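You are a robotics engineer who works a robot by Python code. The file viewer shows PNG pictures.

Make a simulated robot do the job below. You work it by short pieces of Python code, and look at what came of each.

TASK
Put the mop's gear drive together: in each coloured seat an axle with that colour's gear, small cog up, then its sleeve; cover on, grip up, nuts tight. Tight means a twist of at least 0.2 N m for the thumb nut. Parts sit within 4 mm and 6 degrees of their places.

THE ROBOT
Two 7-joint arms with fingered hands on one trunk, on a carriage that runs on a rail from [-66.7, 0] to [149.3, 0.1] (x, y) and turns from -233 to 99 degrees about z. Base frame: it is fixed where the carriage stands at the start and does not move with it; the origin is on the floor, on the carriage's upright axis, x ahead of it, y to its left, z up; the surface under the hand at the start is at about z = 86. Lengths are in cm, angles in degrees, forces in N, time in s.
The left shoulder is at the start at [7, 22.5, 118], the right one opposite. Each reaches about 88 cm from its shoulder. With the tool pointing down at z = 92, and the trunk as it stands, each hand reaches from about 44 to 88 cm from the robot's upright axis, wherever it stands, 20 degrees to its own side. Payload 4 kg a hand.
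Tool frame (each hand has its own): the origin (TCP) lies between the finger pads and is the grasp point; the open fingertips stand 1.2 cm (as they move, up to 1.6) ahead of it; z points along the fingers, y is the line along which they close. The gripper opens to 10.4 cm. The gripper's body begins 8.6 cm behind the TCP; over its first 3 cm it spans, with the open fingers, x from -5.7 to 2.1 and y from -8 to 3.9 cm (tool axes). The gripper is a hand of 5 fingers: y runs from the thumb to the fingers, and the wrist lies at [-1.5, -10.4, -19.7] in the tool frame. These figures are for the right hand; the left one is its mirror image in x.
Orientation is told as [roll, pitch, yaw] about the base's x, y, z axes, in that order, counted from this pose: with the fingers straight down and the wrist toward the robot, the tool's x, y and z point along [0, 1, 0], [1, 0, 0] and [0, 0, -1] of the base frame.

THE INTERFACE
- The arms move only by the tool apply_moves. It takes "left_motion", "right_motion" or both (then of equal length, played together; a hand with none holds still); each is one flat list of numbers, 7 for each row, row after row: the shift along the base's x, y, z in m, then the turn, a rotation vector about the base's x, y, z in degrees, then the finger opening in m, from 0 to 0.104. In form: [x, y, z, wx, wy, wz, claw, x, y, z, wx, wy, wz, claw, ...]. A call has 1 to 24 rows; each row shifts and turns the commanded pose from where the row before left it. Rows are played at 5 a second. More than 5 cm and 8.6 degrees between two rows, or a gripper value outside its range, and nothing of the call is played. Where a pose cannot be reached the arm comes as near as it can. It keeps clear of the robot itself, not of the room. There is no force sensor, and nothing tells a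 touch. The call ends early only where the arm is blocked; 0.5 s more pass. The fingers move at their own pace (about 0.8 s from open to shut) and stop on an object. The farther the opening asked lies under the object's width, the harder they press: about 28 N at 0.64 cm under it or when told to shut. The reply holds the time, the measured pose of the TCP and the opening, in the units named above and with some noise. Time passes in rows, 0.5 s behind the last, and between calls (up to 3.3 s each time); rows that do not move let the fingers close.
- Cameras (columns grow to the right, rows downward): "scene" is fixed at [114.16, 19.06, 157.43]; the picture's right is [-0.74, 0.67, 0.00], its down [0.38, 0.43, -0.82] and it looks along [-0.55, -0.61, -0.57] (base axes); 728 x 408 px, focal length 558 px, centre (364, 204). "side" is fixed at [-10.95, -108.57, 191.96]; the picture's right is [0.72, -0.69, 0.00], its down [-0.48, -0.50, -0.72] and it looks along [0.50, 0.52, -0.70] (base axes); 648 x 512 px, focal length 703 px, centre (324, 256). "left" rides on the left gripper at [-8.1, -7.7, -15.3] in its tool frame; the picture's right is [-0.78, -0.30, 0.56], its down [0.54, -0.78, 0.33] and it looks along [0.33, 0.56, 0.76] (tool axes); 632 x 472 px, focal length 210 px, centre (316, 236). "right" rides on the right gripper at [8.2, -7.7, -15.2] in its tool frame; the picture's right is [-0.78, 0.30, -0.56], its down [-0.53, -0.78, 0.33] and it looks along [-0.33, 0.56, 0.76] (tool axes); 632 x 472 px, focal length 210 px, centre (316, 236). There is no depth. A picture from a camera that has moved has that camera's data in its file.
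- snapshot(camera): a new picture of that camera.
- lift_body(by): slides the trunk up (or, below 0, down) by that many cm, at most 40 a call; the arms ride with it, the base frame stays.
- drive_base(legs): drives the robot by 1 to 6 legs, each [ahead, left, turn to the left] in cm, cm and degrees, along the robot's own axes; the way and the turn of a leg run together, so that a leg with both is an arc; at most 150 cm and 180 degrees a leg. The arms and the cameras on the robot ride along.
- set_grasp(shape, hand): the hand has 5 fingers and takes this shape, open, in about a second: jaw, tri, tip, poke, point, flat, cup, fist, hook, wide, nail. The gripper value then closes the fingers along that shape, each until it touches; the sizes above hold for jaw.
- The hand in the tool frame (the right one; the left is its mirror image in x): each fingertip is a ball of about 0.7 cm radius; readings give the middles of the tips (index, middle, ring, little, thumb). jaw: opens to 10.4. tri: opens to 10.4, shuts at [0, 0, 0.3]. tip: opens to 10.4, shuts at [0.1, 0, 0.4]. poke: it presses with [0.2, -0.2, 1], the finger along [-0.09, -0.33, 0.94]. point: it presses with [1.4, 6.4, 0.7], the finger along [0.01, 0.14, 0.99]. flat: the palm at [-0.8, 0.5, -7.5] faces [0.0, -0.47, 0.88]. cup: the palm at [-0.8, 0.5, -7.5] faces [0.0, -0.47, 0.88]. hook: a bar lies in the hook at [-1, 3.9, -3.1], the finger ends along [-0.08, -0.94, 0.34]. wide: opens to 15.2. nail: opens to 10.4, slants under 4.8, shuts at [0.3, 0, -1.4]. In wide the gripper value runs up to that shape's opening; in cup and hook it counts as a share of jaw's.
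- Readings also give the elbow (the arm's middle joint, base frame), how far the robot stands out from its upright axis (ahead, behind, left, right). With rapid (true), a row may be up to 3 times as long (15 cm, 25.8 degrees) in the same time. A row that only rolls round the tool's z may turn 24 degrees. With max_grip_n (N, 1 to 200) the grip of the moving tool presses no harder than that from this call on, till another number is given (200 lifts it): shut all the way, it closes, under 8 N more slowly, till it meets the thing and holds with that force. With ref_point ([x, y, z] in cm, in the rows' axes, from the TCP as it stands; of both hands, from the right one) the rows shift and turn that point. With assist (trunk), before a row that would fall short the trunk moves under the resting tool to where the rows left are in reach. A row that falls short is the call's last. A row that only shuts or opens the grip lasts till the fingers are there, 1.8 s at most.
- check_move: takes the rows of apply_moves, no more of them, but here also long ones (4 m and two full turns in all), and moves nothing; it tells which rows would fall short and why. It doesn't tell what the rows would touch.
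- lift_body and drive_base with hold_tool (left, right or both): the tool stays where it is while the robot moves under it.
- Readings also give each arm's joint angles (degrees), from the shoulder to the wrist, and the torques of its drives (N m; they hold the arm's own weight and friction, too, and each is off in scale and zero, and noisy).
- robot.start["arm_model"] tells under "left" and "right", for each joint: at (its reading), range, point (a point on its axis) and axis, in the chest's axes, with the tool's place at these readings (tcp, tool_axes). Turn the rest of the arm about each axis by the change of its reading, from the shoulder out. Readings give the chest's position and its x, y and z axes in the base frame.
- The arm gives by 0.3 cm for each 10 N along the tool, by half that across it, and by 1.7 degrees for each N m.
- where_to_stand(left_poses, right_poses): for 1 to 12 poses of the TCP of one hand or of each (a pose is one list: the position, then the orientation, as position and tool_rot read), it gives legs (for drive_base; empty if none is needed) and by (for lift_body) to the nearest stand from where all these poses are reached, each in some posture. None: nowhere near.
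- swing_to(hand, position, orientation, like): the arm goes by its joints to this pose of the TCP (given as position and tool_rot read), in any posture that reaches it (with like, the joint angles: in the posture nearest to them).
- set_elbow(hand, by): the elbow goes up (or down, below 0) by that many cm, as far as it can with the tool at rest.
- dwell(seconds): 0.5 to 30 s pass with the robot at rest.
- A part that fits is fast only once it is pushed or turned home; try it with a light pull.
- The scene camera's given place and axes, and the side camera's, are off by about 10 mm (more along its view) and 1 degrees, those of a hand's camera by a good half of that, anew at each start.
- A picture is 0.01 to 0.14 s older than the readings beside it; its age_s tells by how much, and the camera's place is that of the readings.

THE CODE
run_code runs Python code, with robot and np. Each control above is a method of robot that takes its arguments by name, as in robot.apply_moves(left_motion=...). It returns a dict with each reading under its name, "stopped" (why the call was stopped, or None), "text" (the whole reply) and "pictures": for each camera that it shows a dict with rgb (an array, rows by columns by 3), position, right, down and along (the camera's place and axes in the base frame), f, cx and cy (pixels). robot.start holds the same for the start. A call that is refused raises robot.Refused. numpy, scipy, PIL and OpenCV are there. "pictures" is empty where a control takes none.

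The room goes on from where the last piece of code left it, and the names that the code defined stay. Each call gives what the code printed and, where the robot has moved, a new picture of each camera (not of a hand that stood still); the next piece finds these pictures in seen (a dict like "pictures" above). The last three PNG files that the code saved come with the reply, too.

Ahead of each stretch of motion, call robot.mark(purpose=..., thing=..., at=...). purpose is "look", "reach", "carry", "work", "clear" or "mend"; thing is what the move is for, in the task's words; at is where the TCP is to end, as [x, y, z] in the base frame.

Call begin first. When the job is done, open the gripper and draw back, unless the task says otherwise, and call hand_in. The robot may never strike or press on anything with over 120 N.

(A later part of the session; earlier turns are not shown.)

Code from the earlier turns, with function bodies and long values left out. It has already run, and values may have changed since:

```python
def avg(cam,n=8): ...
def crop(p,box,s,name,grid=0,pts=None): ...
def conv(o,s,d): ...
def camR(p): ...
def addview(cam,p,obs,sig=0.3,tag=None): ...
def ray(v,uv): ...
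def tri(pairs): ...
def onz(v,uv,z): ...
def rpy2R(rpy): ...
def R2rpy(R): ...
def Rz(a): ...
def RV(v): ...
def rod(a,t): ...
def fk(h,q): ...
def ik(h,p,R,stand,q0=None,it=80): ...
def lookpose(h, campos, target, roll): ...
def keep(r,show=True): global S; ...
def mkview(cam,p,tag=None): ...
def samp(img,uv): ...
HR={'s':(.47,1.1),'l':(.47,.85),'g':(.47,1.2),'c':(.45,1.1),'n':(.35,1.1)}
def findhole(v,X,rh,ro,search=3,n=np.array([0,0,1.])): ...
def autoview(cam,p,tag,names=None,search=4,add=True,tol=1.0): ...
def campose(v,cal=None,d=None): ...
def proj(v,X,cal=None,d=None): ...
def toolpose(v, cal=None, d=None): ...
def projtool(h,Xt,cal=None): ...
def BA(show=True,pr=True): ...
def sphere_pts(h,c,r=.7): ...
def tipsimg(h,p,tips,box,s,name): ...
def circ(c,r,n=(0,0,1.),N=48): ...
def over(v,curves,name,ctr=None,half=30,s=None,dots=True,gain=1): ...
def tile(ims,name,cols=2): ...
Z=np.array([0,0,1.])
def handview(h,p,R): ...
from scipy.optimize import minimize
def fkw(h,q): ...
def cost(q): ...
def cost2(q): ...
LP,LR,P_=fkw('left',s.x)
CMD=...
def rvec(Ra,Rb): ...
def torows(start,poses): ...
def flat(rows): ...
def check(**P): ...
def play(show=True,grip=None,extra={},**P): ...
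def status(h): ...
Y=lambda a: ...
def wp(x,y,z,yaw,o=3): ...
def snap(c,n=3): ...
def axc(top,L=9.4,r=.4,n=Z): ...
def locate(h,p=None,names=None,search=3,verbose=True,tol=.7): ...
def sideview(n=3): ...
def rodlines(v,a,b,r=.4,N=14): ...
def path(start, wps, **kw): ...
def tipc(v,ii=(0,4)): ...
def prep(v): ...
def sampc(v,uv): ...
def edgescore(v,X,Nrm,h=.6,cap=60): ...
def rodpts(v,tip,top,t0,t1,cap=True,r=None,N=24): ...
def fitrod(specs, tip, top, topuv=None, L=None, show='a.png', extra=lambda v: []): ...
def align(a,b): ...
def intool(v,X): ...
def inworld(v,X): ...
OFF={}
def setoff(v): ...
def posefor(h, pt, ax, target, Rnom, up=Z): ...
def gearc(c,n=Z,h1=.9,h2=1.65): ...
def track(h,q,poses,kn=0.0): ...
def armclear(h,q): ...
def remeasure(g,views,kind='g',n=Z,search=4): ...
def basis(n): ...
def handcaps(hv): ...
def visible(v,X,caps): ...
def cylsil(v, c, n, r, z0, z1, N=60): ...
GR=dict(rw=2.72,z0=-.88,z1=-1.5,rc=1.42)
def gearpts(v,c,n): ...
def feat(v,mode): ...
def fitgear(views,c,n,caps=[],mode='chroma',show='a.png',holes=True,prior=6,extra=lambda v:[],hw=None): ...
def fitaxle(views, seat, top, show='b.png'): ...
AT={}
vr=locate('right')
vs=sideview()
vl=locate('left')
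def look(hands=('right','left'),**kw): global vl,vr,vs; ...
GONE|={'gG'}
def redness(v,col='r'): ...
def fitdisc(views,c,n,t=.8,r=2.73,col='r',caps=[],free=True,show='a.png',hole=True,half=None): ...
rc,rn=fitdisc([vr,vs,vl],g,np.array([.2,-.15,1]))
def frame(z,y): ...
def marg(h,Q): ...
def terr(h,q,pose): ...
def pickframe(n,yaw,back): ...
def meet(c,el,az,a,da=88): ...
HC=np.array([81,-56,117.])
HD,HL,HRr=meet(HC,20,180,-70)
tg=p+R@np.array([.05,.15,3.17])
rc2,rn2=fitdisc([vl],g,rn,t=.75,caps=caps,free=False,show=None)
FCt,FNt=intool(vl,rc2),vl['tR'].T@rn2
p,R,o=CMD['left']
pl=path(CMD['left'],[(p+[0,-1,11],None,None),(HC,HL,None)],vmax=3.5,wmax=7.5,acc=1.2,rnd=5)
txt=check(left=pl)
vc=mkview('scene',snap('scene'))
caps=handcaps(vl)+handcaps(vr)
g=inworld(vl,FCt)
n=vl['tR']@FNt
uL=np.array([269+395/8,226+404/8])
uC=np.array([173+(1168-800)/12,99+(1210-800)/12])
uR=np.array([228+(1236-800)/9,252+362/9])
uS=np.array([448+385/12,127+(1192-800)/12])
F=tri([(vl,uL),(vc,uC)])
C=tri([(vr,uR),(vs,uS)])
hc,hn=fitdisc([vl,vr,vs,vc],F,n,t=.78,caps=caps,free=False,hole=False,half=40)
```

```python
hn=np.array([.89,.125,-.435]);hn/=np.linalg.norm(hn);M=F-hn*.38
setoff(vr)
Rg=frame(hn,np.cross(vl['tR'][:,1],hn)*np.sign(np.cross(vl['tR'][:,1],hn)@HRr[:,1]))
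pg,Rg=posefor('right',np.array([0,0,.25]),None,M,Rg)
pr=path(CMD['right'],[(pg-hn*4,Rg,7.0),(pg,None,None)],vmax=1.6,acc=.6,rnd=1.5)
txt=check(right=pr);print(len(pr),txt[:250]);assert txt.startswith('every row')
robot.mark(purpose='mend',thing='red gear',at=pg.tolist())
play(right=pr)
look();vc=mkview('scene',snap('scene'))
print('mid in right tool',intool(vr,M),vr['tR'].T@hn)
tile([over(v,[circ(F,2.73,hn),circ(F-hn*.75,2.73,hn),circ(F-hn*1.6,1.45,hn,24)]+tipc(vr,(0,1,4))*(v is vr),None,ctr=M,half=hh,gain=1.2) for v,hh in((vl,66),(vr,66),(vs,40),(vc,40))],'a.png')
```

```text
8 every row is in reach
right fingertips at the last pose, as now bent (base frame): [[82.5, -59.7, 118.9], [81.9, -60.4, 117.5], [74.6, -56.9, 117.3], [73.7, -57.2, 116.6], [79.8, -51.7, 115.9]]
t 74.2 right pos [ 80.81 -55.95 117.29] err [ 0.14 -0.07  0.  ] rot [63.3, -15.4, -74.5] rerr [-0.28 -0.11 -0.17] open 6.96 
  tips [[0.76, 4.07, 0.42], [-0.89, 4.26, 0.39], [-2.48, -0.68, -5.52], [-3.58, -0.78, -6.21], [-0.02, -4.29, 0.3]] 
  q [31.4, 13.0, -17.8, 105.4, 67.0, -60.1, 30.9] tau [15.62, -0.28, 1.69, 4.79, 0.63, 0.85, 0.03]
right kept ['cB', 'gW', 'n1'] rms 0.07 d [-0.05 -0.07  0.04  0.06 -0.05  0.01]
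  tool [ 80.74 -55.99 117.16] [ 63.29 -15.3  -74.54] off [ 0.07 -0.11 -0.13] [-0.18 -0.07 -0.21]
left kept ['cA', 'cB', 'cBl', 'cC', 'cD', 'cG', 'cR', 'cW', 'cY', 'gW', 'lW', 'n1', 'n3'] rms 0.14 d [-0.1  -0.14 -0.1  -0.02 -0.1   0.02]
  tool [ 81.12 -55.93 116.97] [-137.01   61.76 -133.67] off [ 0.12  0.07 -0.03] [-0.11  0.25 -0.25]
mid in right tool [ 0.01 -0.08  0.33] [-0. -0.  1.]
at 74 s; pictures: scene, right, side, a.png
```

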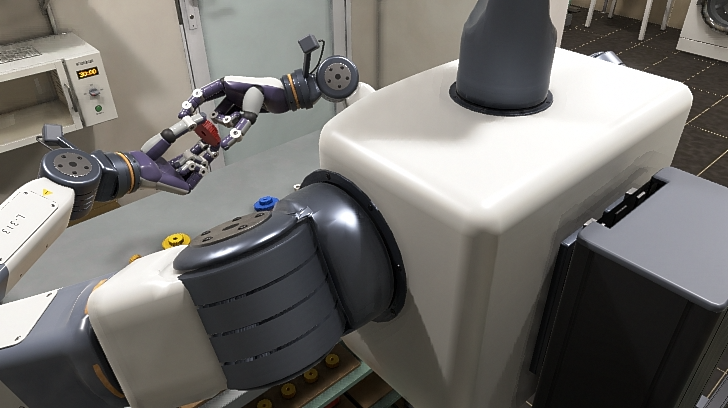

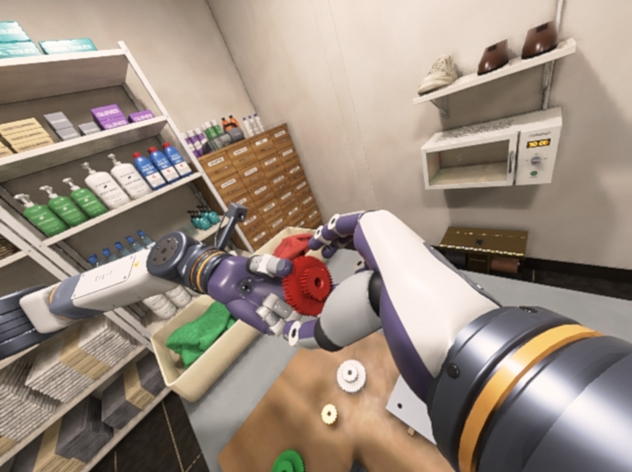

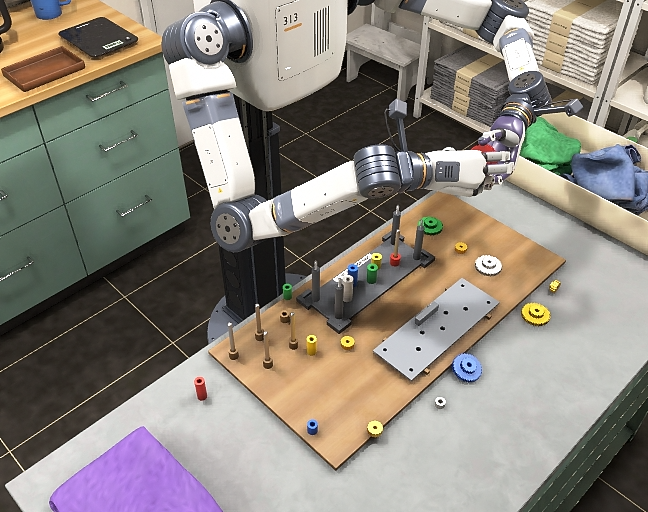

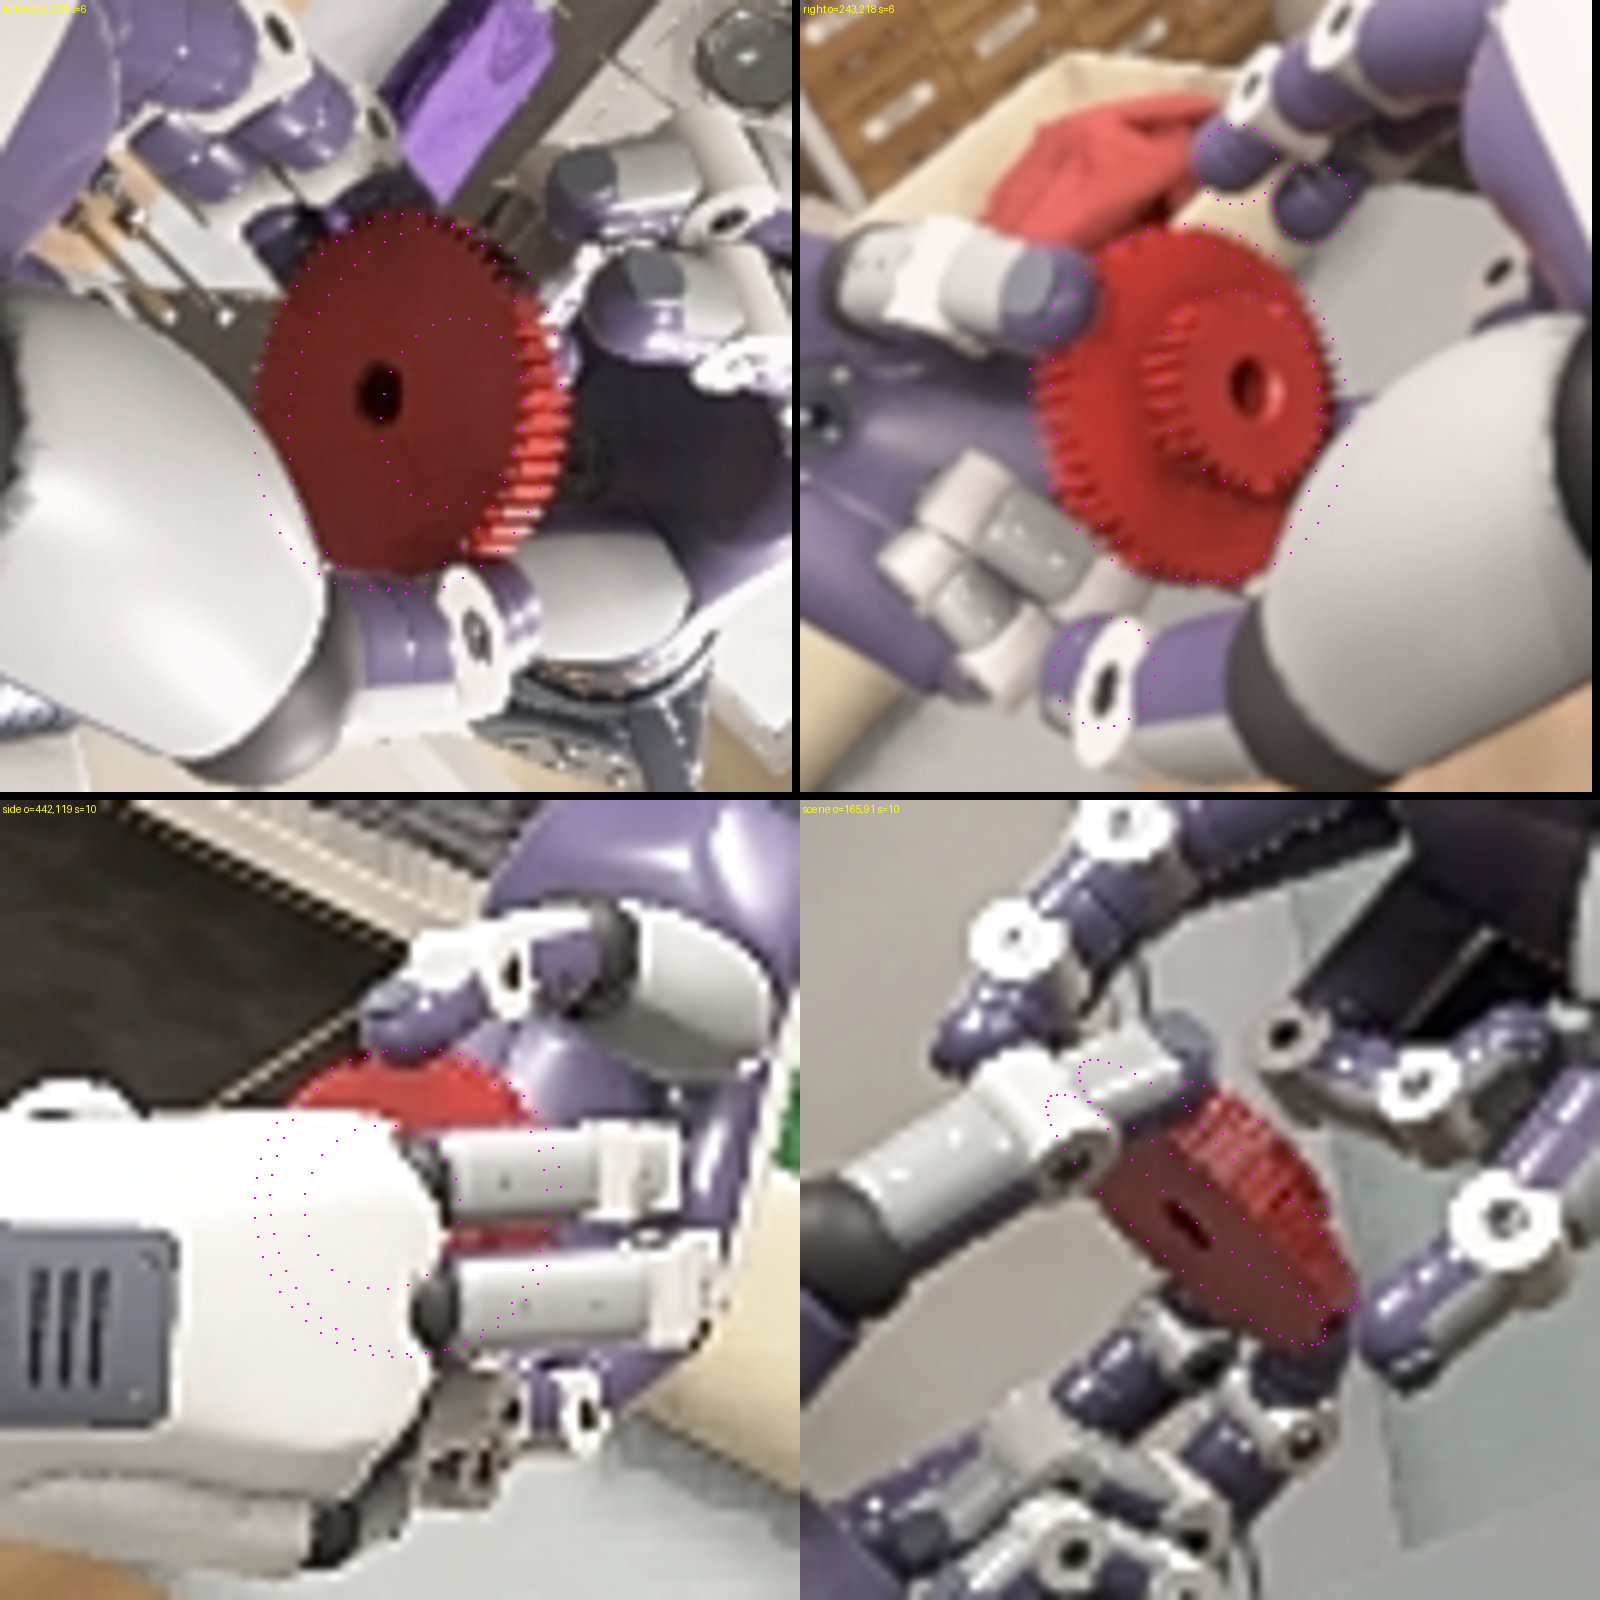

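```python
p,R,o=CMD['right'];tg=p+R@np.array([0,-.05,.18])
play(right=[(tg,R,6.4),(tg,R,0)],grip=7)
look();vc=mkview('scene',snap('scene'));status('left')
print('mid in right tool',intool(vr,M),vr['tR'].T@hn)
tile([over(v,[circ(F,2.73,hn),circ(F-hn*.75,2.73,hn),circ(F-hn*1.6,1.45,hn,24)]+tipc(vr,(0,1,4))*(v is vr),None,ctr=M,half=hh,gain=1.2) for v,hh in((vl,66),(vr,66),(vc,40))],'a.png')
```

```text
t 75.7 right pos [ 80.85 -55.89 117.14] err [ 0.03 -0.08 -0.06] rot [63.3, -15.4, -74.5] rerr [-0.28 -0.11 -0.17] open 4.75 
  tips [[0.94, 2.98, 0.4], [-0.95, 3.15, 0.37], [-2.43, -0.71, -5.81], [-3.55, -0.81, -6.36], [0.05, -3.19, 0.33]] 
  q [31.3, 12.9, -18.0, 105.4, 66.9, -60.0, 31.0] tau [15.55, 0.21, 2.07, 5.21, 0.61, 0.8, 0.06]
right kept ['cB', 'gW', 'n1'] rms 0.09 d [-0.   -0.09 -0.01  0.07  0.02  0.03]
  tool [ 80.87 -55.94 117.03] [ 63.31 -15.27 -74.48] off [ 0.05 -0.13 -0.17] [-0.15 -0.09 -0.15]
left kept ['cA', 'cB', 'cBl', 'cC', 'cD', 'cG', 'cR', 'cW', 'cY', 'gW', 'lW', 'n1', 'n3'] rms 0.13 d [-0.09 -0.13 -0.1  -0.02 -0.11  0.02]
  tool [ 81.12 -55.93 116.97] [-137.     61.76 -133.65] off [ 0.12  0.07 -0.03] [-0.11  0.24 -0.24]
t 75.7 left pos [ 80.88 -55.88 117.12] err [-0.12  0.12  0.12] rot [-136.6, 61.7, -133.1] rerr [-0.28  0.15 -0.04] open 4.52 
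  tips [[-0.91, 2.99, 0.36], [0.96, 2.99, 0.4], [2.48, -0.48, -6.47], [3.69, -0.62, -7.03], [0.0, -3.21, 0.22]] 
  q [61.8, 48.5, -70.9, 100.0, -47.2, 33.0, -84.6] tau [15.13, 2.17, 9.25, 0.62, 0.69, -0.32, -0.03]
mid in right tool [ 0.05 -0.03  0.15] [-0. -0.  1.]
at 76 s; pictures: scene, right, side, a.png
```

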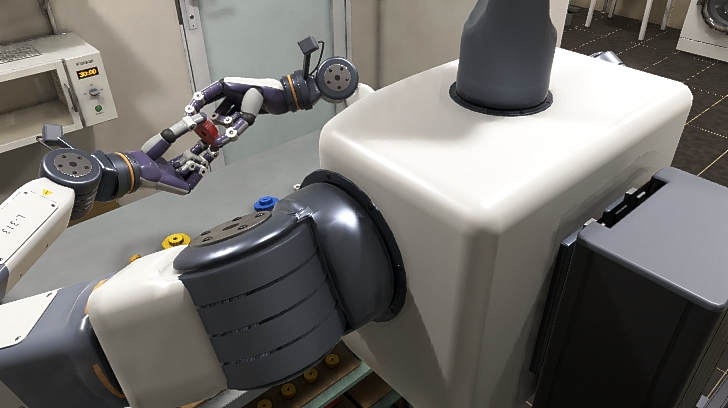

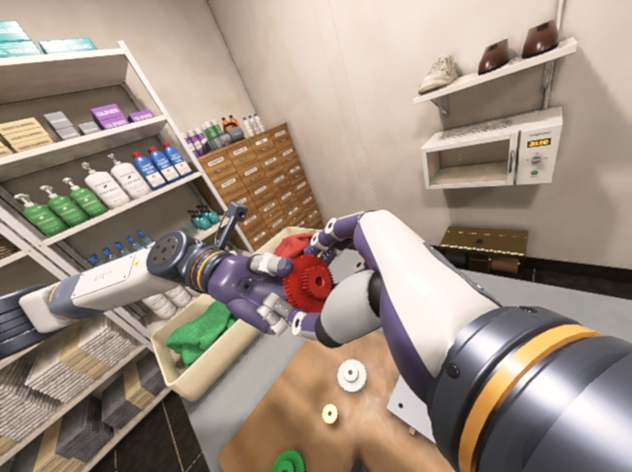

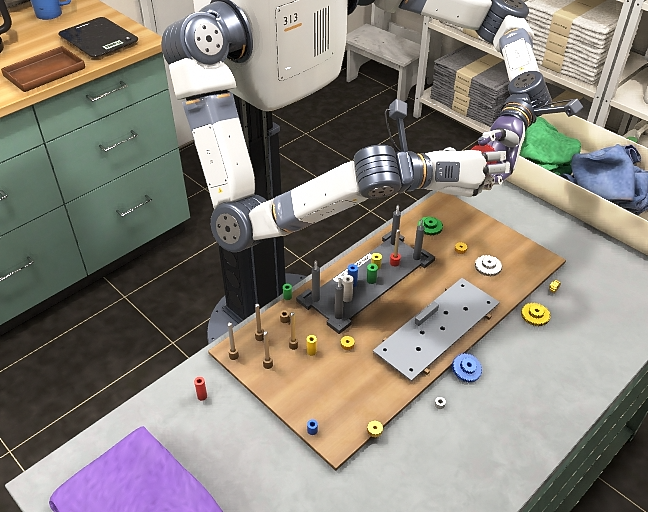

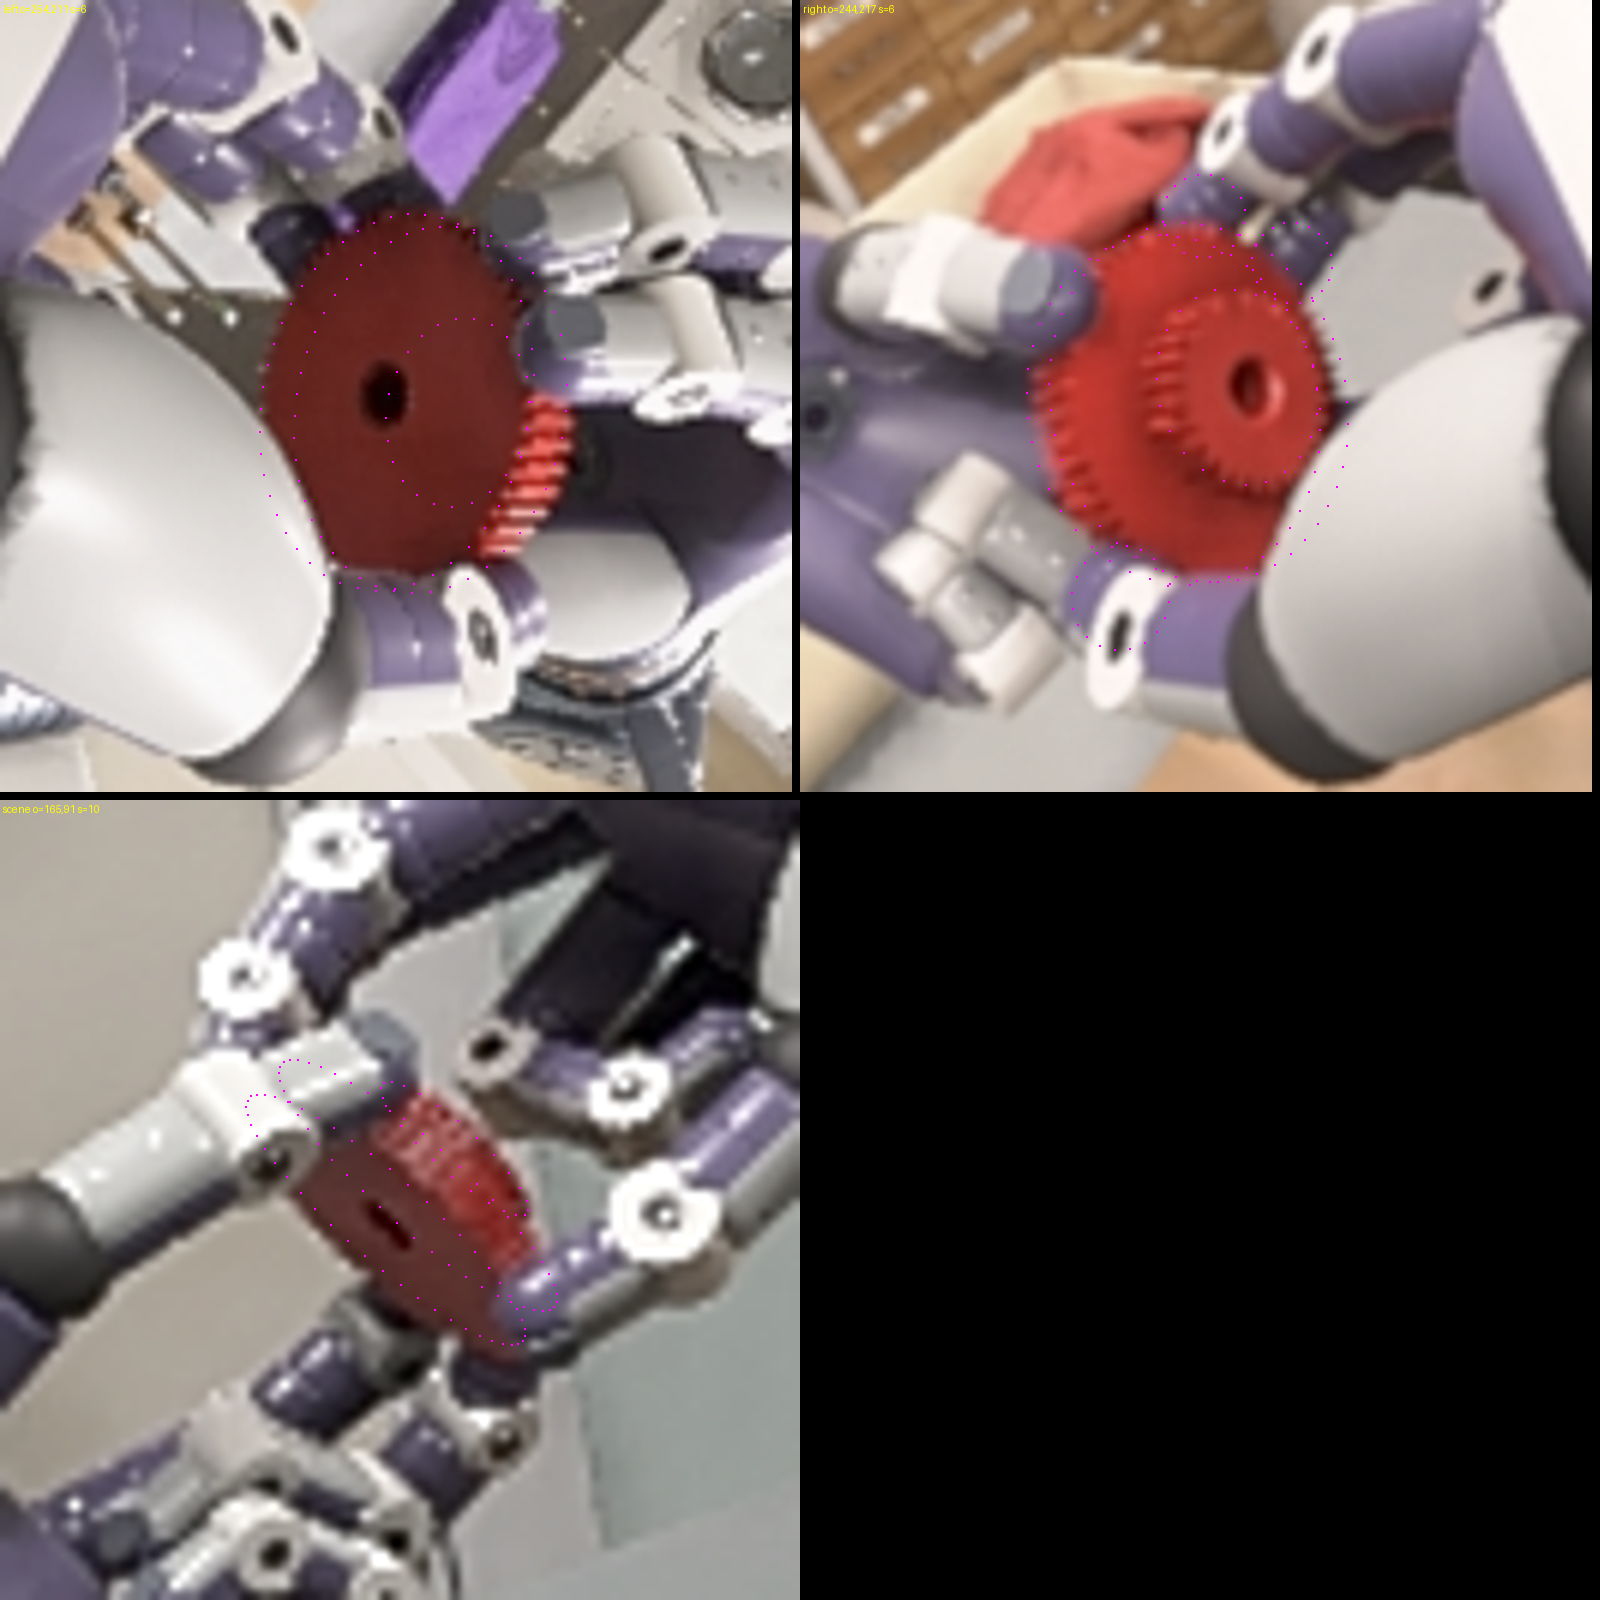

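```python
p,R,o=CMD['left']
robot.mark(purpose='clear',thing='red gear',at=(p-R[:,2]*6).tolist())
play(left=[(p,R,7.2)]+path((p,R,7.2),[(p-R[:,2]*6,None,None)],vmax=2.5,acc=.8),show=False);status('right')
look();vc=mkview('scene',snap('scene'));caps=handcaps(vr)+handcaps(vl)
F2=remeasure(F,[vl,vc],n=hn);C2=onz(vr,findhole(vr,F2-hn*1.6,*HR['g'],n=hn)[0],(F2-hn*1.6)[2])
hc,hn2=fitdisc([vl,vr,vc],F2,hn,t=.78,caps=caps,free=False,hole=False,half=40)
print('face in tool',intool(vr,F2),intool(vr,hc),'n',np.degrees((vr['tR'].T@hn2)[:2]),'cog hole',intool(vr,C2))
```

```text
t 78.1 right pos [ 80.85 -55.89 117.13] err [ 0.03 -0.08 -0.07] rot [63.3, -15.4, -74.5] rerr [-0.28 -0.11 -0.17] open 4.67 
  tips [[0.94, 2.98, 0.4], [-0.94, 3.13, 0.35], [-2.57, -0.5, -6.51], [-3.64, -0.56, -7.16], [0.09, -3.27, 0.35]] 
  q [31.2, 12.9, -18.0, 105.4, 66.9, -60.0, 31.0] tau [16.08, -0.35, 2.46, 5.27, 0.63, 0.84, 0.06]
right kept ['cB', 'gW', 'n1'] rms 0.16 d [ 0.01 -0.06  0.04  0.09  0.07  0.07]
  tool [ 80.88 -55.97 116.96] [ 63.33 -15.28 -74.56] off [ 0.06 -0.16 -0.23] [-0.15 -0.11 -0.23]
left kept ['cA', 'cB', 'cBl', 'cC', 'cD', 'cG', 'cR', 'cW', 'cY', 'gW', 'gY', 'lW', 'n1'] rms 0.13 d [-0.05 -0.29 -0.2   0.01  0.03  0.04]
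  tool [ 86.84 -55.92 114.88] [-136.85   61.65 -133.56] off [ 0.2   0.08 -0.06] [-0.24  0.27 -0.28]
tri [ 81.36 -55.71 116.77] [('left', array([-0.02, -0.01])), ('scene', array([-0.  , -0.01]))]
disc [ 81.48 -55.81 116.94] n [ 0.9   0.19 -0.39] tilt 67.0 t 0.78 r 2.73 [] score -85.1
face in tool [ 0.1  -0.18  0.55] [ 0.26 -0.    0.57] n [ 3.53 -2.61] cog hole [ 0.01 -0.1  -1.2 ]
at 78 s; pictures: scene, left, side, a.png
```

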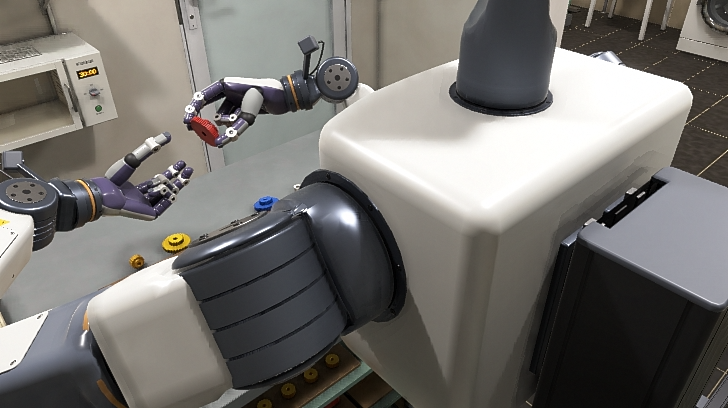

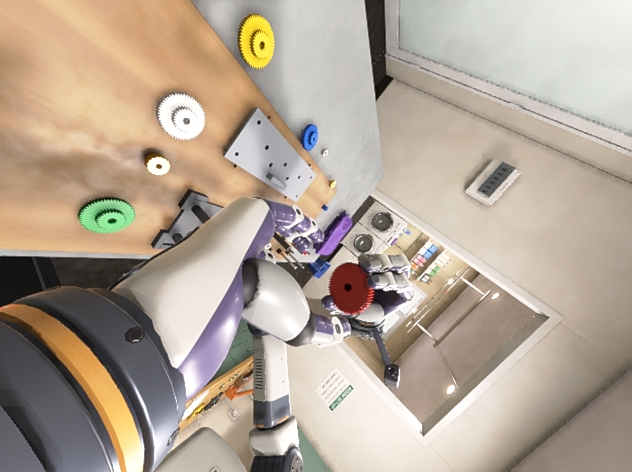

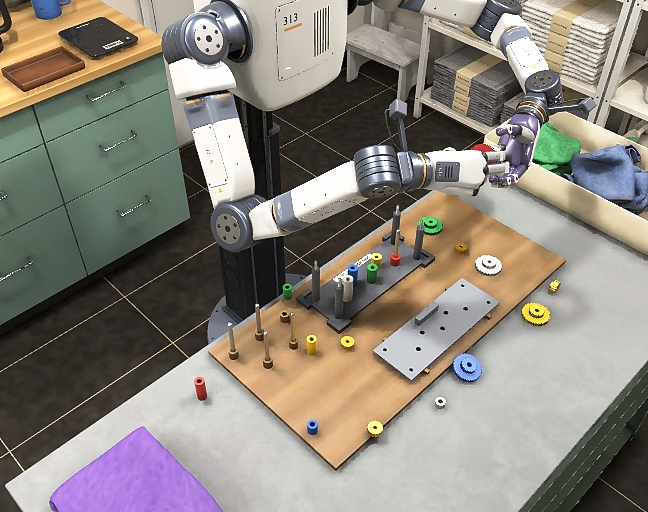

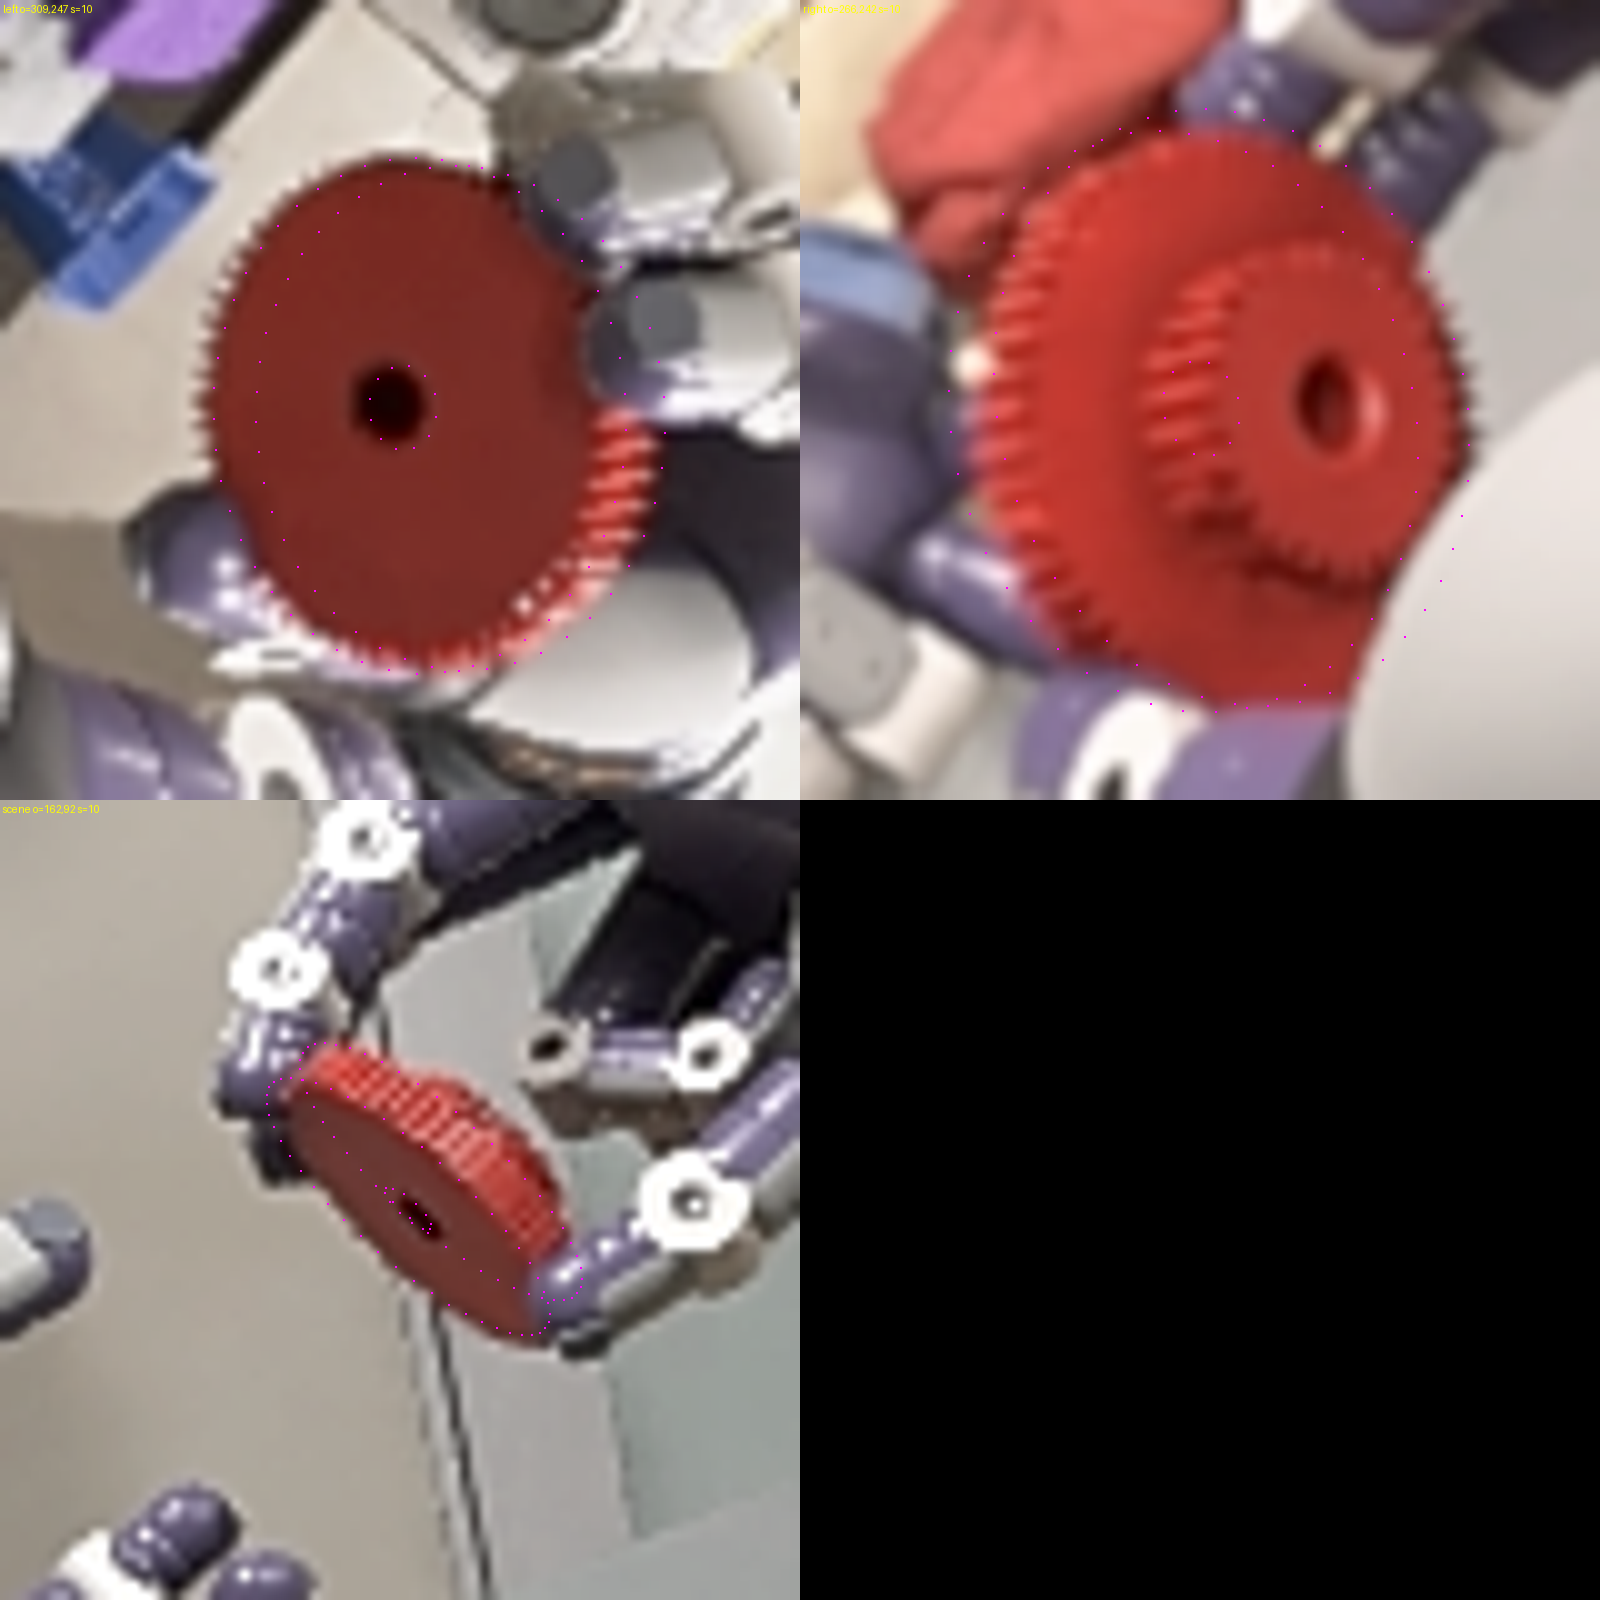

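```python
FCt=np.array([.06,-.1,.55]);UPt=np.array([0,0,-1.])
OFF['right']=(np.array([.03,-.03,-.08]),np.eye(3))
pg,Rg=posefor('right',FCt,UPt,np.r_[AT['R'][:2],98.1],Y(-82))
Wr=[(pg+[0,-3,9],Rg,None),(pg+[0,0,3],None,None),(pg,None,None)];Wl=[(LP,LR,None)]
pr=path(CMD['right'],Wr,vmax=3.2,acc=1.0);pl=path(CMD['left'],Wl)
n=max(len(pr),len(pl));pr=pr+[pr[-1]]*(n-len(pr));pl=pl+[pl[-1]]*(n-len(pl))
Q=track('right',S['right_joint angles'],pr);print(Q[-1],marg('right',Q),min(armclear('right',q)[0] for q in Q))
txt=check(right=pr,left=pl);print(n,txt[:150]);assert txt.startswith('every row')
robot.mark(purpose='carry',thing='red gear',at=pg.tolist())
play(right=pr,left=pl)
GONE-={'gG'}
look();caps=handcaps(vr)
GR.update(z0=-.82,z1=-1.6,rw=2.73)
gc,gn=fitgear([vr,vs,vl],inworld(vr,FCt+UPt*1.6),vr['tR']@UPt,caps,extra=lambda v:[circ(AT['R']-Z*.3,.39,N=10)],prior=3)
print('in tool',intool(vr,gc),np.degrees((vr['tR'].T@gn)[:2]),'bore bottom - axle top',gc-gn*1.6-AT['R'])
```

```text
[ 34.92  26.11 -56.51 127.2   15.04 -99.5   56.77] 6.396862290730354 6.769752164104822
15 every row is in reach
left fingertips at the last pose, as now bent (base frame): [[105.3, -42.4, 114.1], [107.0, -42.0, 113.7], [110.4, -43.3, 120.7]
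t 81.5 right pos [ 73.37 -44.49  98.65] err [-0.02  0.03 -0.08] rot [0.0, 0.0, -82.2] rerr [ 0.   0.  -0.2] open 4.62 
  tips [[0.9, 2.92, 0.4], [-0.94, 3.13, 0.35], [-2.43, -0.46, -6.51], [-3.64, -0.56, -7.16], [0.12, -3.27, 0.26]] 
  q [35.0, 25.9, -56.4, 126.9, 15.0, -99.4, 56.8] tau [12.59, 1.11, 3.97, 4.17, -0.25, 0.4, 0.11]
t 81.5 left pos [106.46 -39.97 117.57] err [ 0.02  0.09 -0.  ] rot [-20.2, 53.2, -94.3] rerr [-0.05 -0.03  0.04] open 7.35 
  tips [[-0.92, 4.26, 0.43], [0.88, 4.38, 0.45], [2.46, -0.74, -5.55], [3.74, -0.82, -6.18], [-0.03, -4.46, 0.27]] 
  q [81.1, 64.8, -66.9, 102.8, -68.1, 107.4, -126.4] tau [12.93, 1.28, 8.33, -1.67, 0.59, 0.17, 0.0]
right kept ['cA', 'cB', 'cR', 'gG', 'gW', 'gY', 'lG', 'n1', 'sB', 'sW'] rms 0.11 d [ 0.01 -0.02 -0.05  0.01  0.16 -0.06]
  tool [ 73.39 -44.62  98.62] [ -0.15  -0.   -82.22] off [-0.   -0.1  -0.11] [-0.02  0.15 -0.22]
left kept ['cB', 'cY', 'gG', 'gW', 'n1', 'sB', 'sY'] rms 0.27 d [-0.06 -0.09 -0.    0.09  0.05 -0.17]
  tool [106.43 -39.93 117.54] [-20.03  53.25 -94.11] off [-0.02  0.13 -0.03] [-0.01 -0.14  0.1 ]
gear [ 72.96 -44.55  99.77] lean [-7.01  0.48] holes [('right', array([-1.53, -0.62])), ('left', array([ 0.81, -0.04]))] n [30, 32, 37] score -35.6
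in tool [-0.42 -0.12 -1.15] [-7.03 -1.43] bore bottom - axle top [-0.31 -0.12  0.82]
at 81 s; pictures: scene, right, left, side, a.png
```

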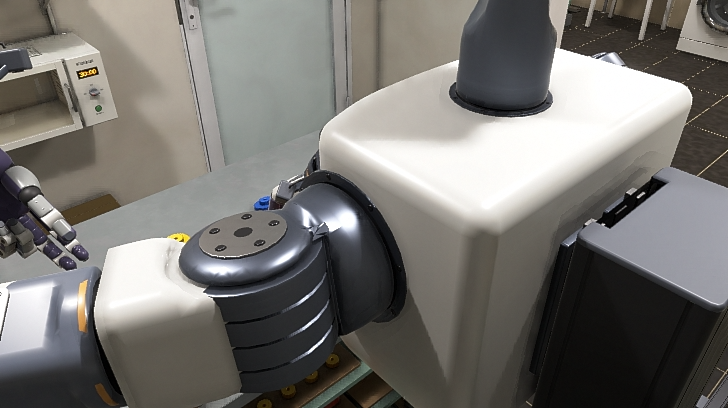

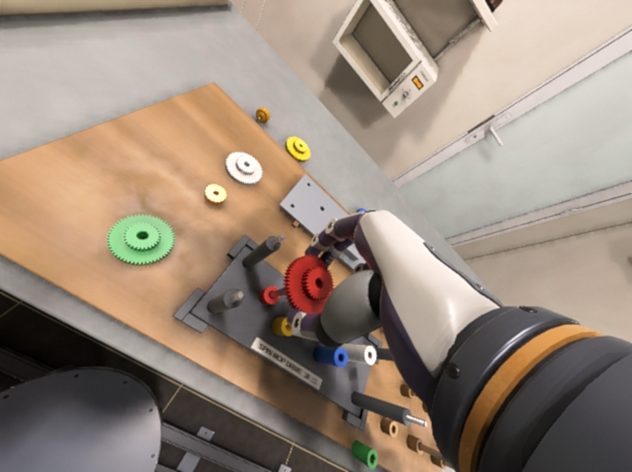

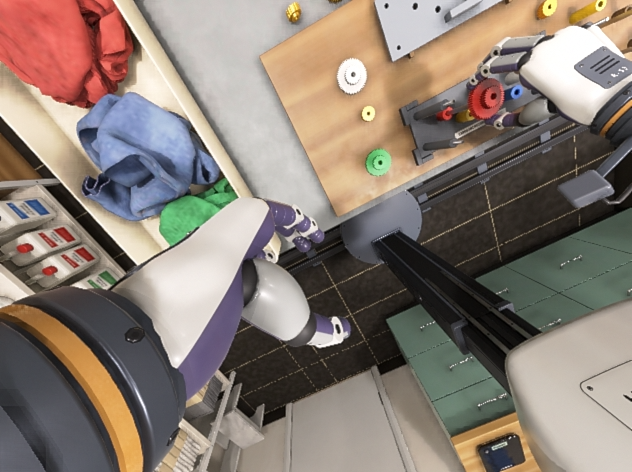

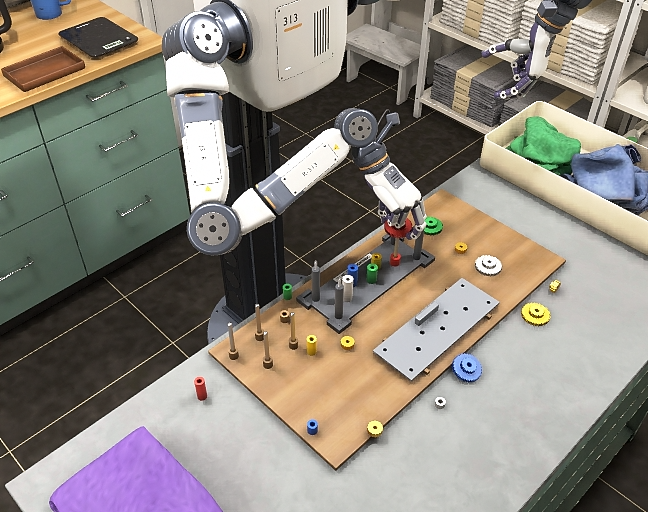

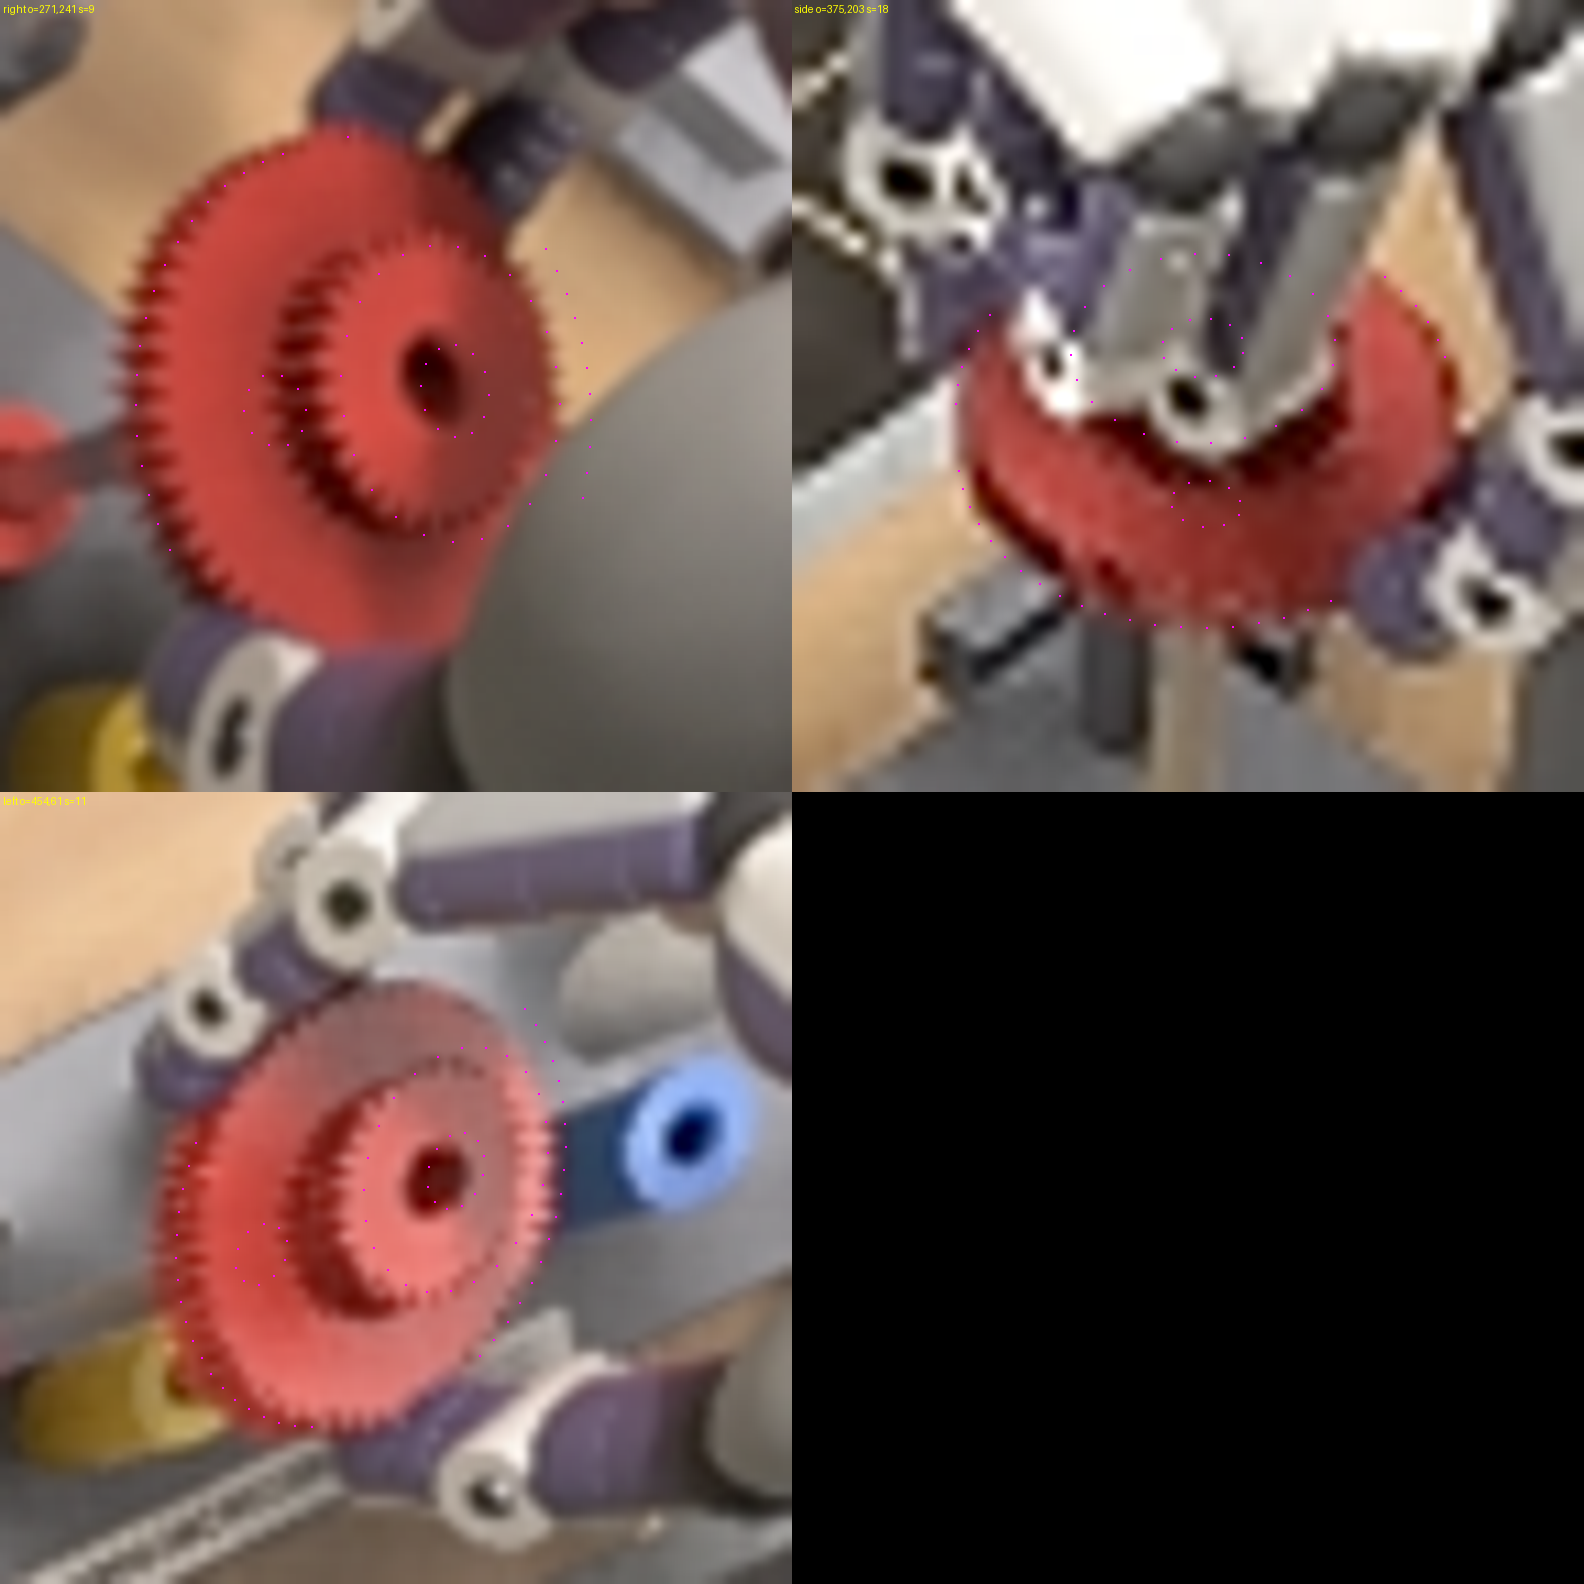

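```python
def fitgear(views,c,n,caps=[],col='r',show='a.png',prior=4,ps=.25,extra=lambda v:[],H=None,hw=4):
    if H is None:
        H=[]
        for v in views:
            if visible(v,c[None],[(a,b,r*.8) for a,b,r in caps])[0]:
                o=findhole(v,c,*HR['g'],search=4,n=n/np.linalg.norm(n))
                if o is not None and o[1]>15: H.append((v,o[0]))
    e1,e2,n=basis(n);M=[visible(v,gearpts(v,c,n)[0],caps) for v in views]
    def un(x): m=n+e1*x[3]/3+e2*x[4]/3;return c+x[:3],m/np.linalg.norm(m)
    def cost(x):
        cc,nn=un(x);s=0
        for v,m in zip(views,M):
            if m.sum()==0: continue
            X,U=gearpts(v,cc,nn);s-=edgescore(redness(v,col) if col!='w' else v,X[m],U[m],h=.9,cap=120).sum()/60
        for v,uv in H: s+=2*hw*np.log1p(np.sum((proj(v,cc)-uv)**2)/2)
        return s+.5*(x[3]**2+x[4]**2)/(np.radians(prior)*3)**2+.5*np.sum(x[:3]**2)/ps**2
    best=None
    for st in([0,0,0],[.15,0,0],[-.15,0,0],[0,.15,0],[0,-.15,0]):
        x0=np.r_[st,0,0.]
        for sc_ in(.1,.04):
            s=minimize(cost,x0,method='Nelder-Mead',options=dict(initial_simplex=np.vstack([x0,x0+np.eye(5)*sc_]),xatol=.004,fatol=.01,maxfev=300));x0=s.x
        if best is None or s.fun<best.fun: best=s
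    cc,nn=un(best.x);print('gear',cc,'lean',np.degrees(nn[:2]),'holes',[(v['cam'],(proj(v,cc)-uv).round(2)) for v,uv in H],'n',[int(m.sum()) for m in M],'score %.1f'%best.fun)
    if show: tile([over(v,[gearpts(v,cc,nn)[0][m] if m.any() else cc[None],circ(cc,.45,nn,12),circ(cc,1.45,nn,24)]+extra(v),None,ctr=cc-nn*.8,half={'right':44,'left':30,'side':22,'scene':22}[v['cam']],gain=1.3) for v,m in zip(views,M)],show)
    return cc,nn
g0=inworld(vr,FCt+UPt*1.6);print(g0,proj(vr,g0),proj(vl,g0))
H=[(vr,np.array([319.1,282.8])),(vl,np.array([493.6,96.45]))]
gc,gn=fitgear([vr,vs,vl],g0,vr['tR']@UPt,caps,extra=lambda v:[circ(AT['R']-Z*.3,.39,N=10)],H=H)
print('in tool',intool(vr,gc),np.degrees((vr['tR'].T@gn)[:2]),'bore bottom - axle top',gc-gn*1.6-AT['R'])
```

```text
[ 73.44 -44.51  99.67] [317.01 281.9 ] [491.92  97.64]
gear [ 73.18 -44.6   99.7 ] lean [-5.41 -7.08] holes [('right', array([ 0.6 , -0.12])), ('left', array([ 0.04, -0.4 ]))] n [35, 24, 45] score -103.5
in tool [-0.21 -0.04 -1.08] [-6.47  6.28] bore bottom - axle top [-0.14  0.04  0.76]
at 81 s; pictures: a.png
```

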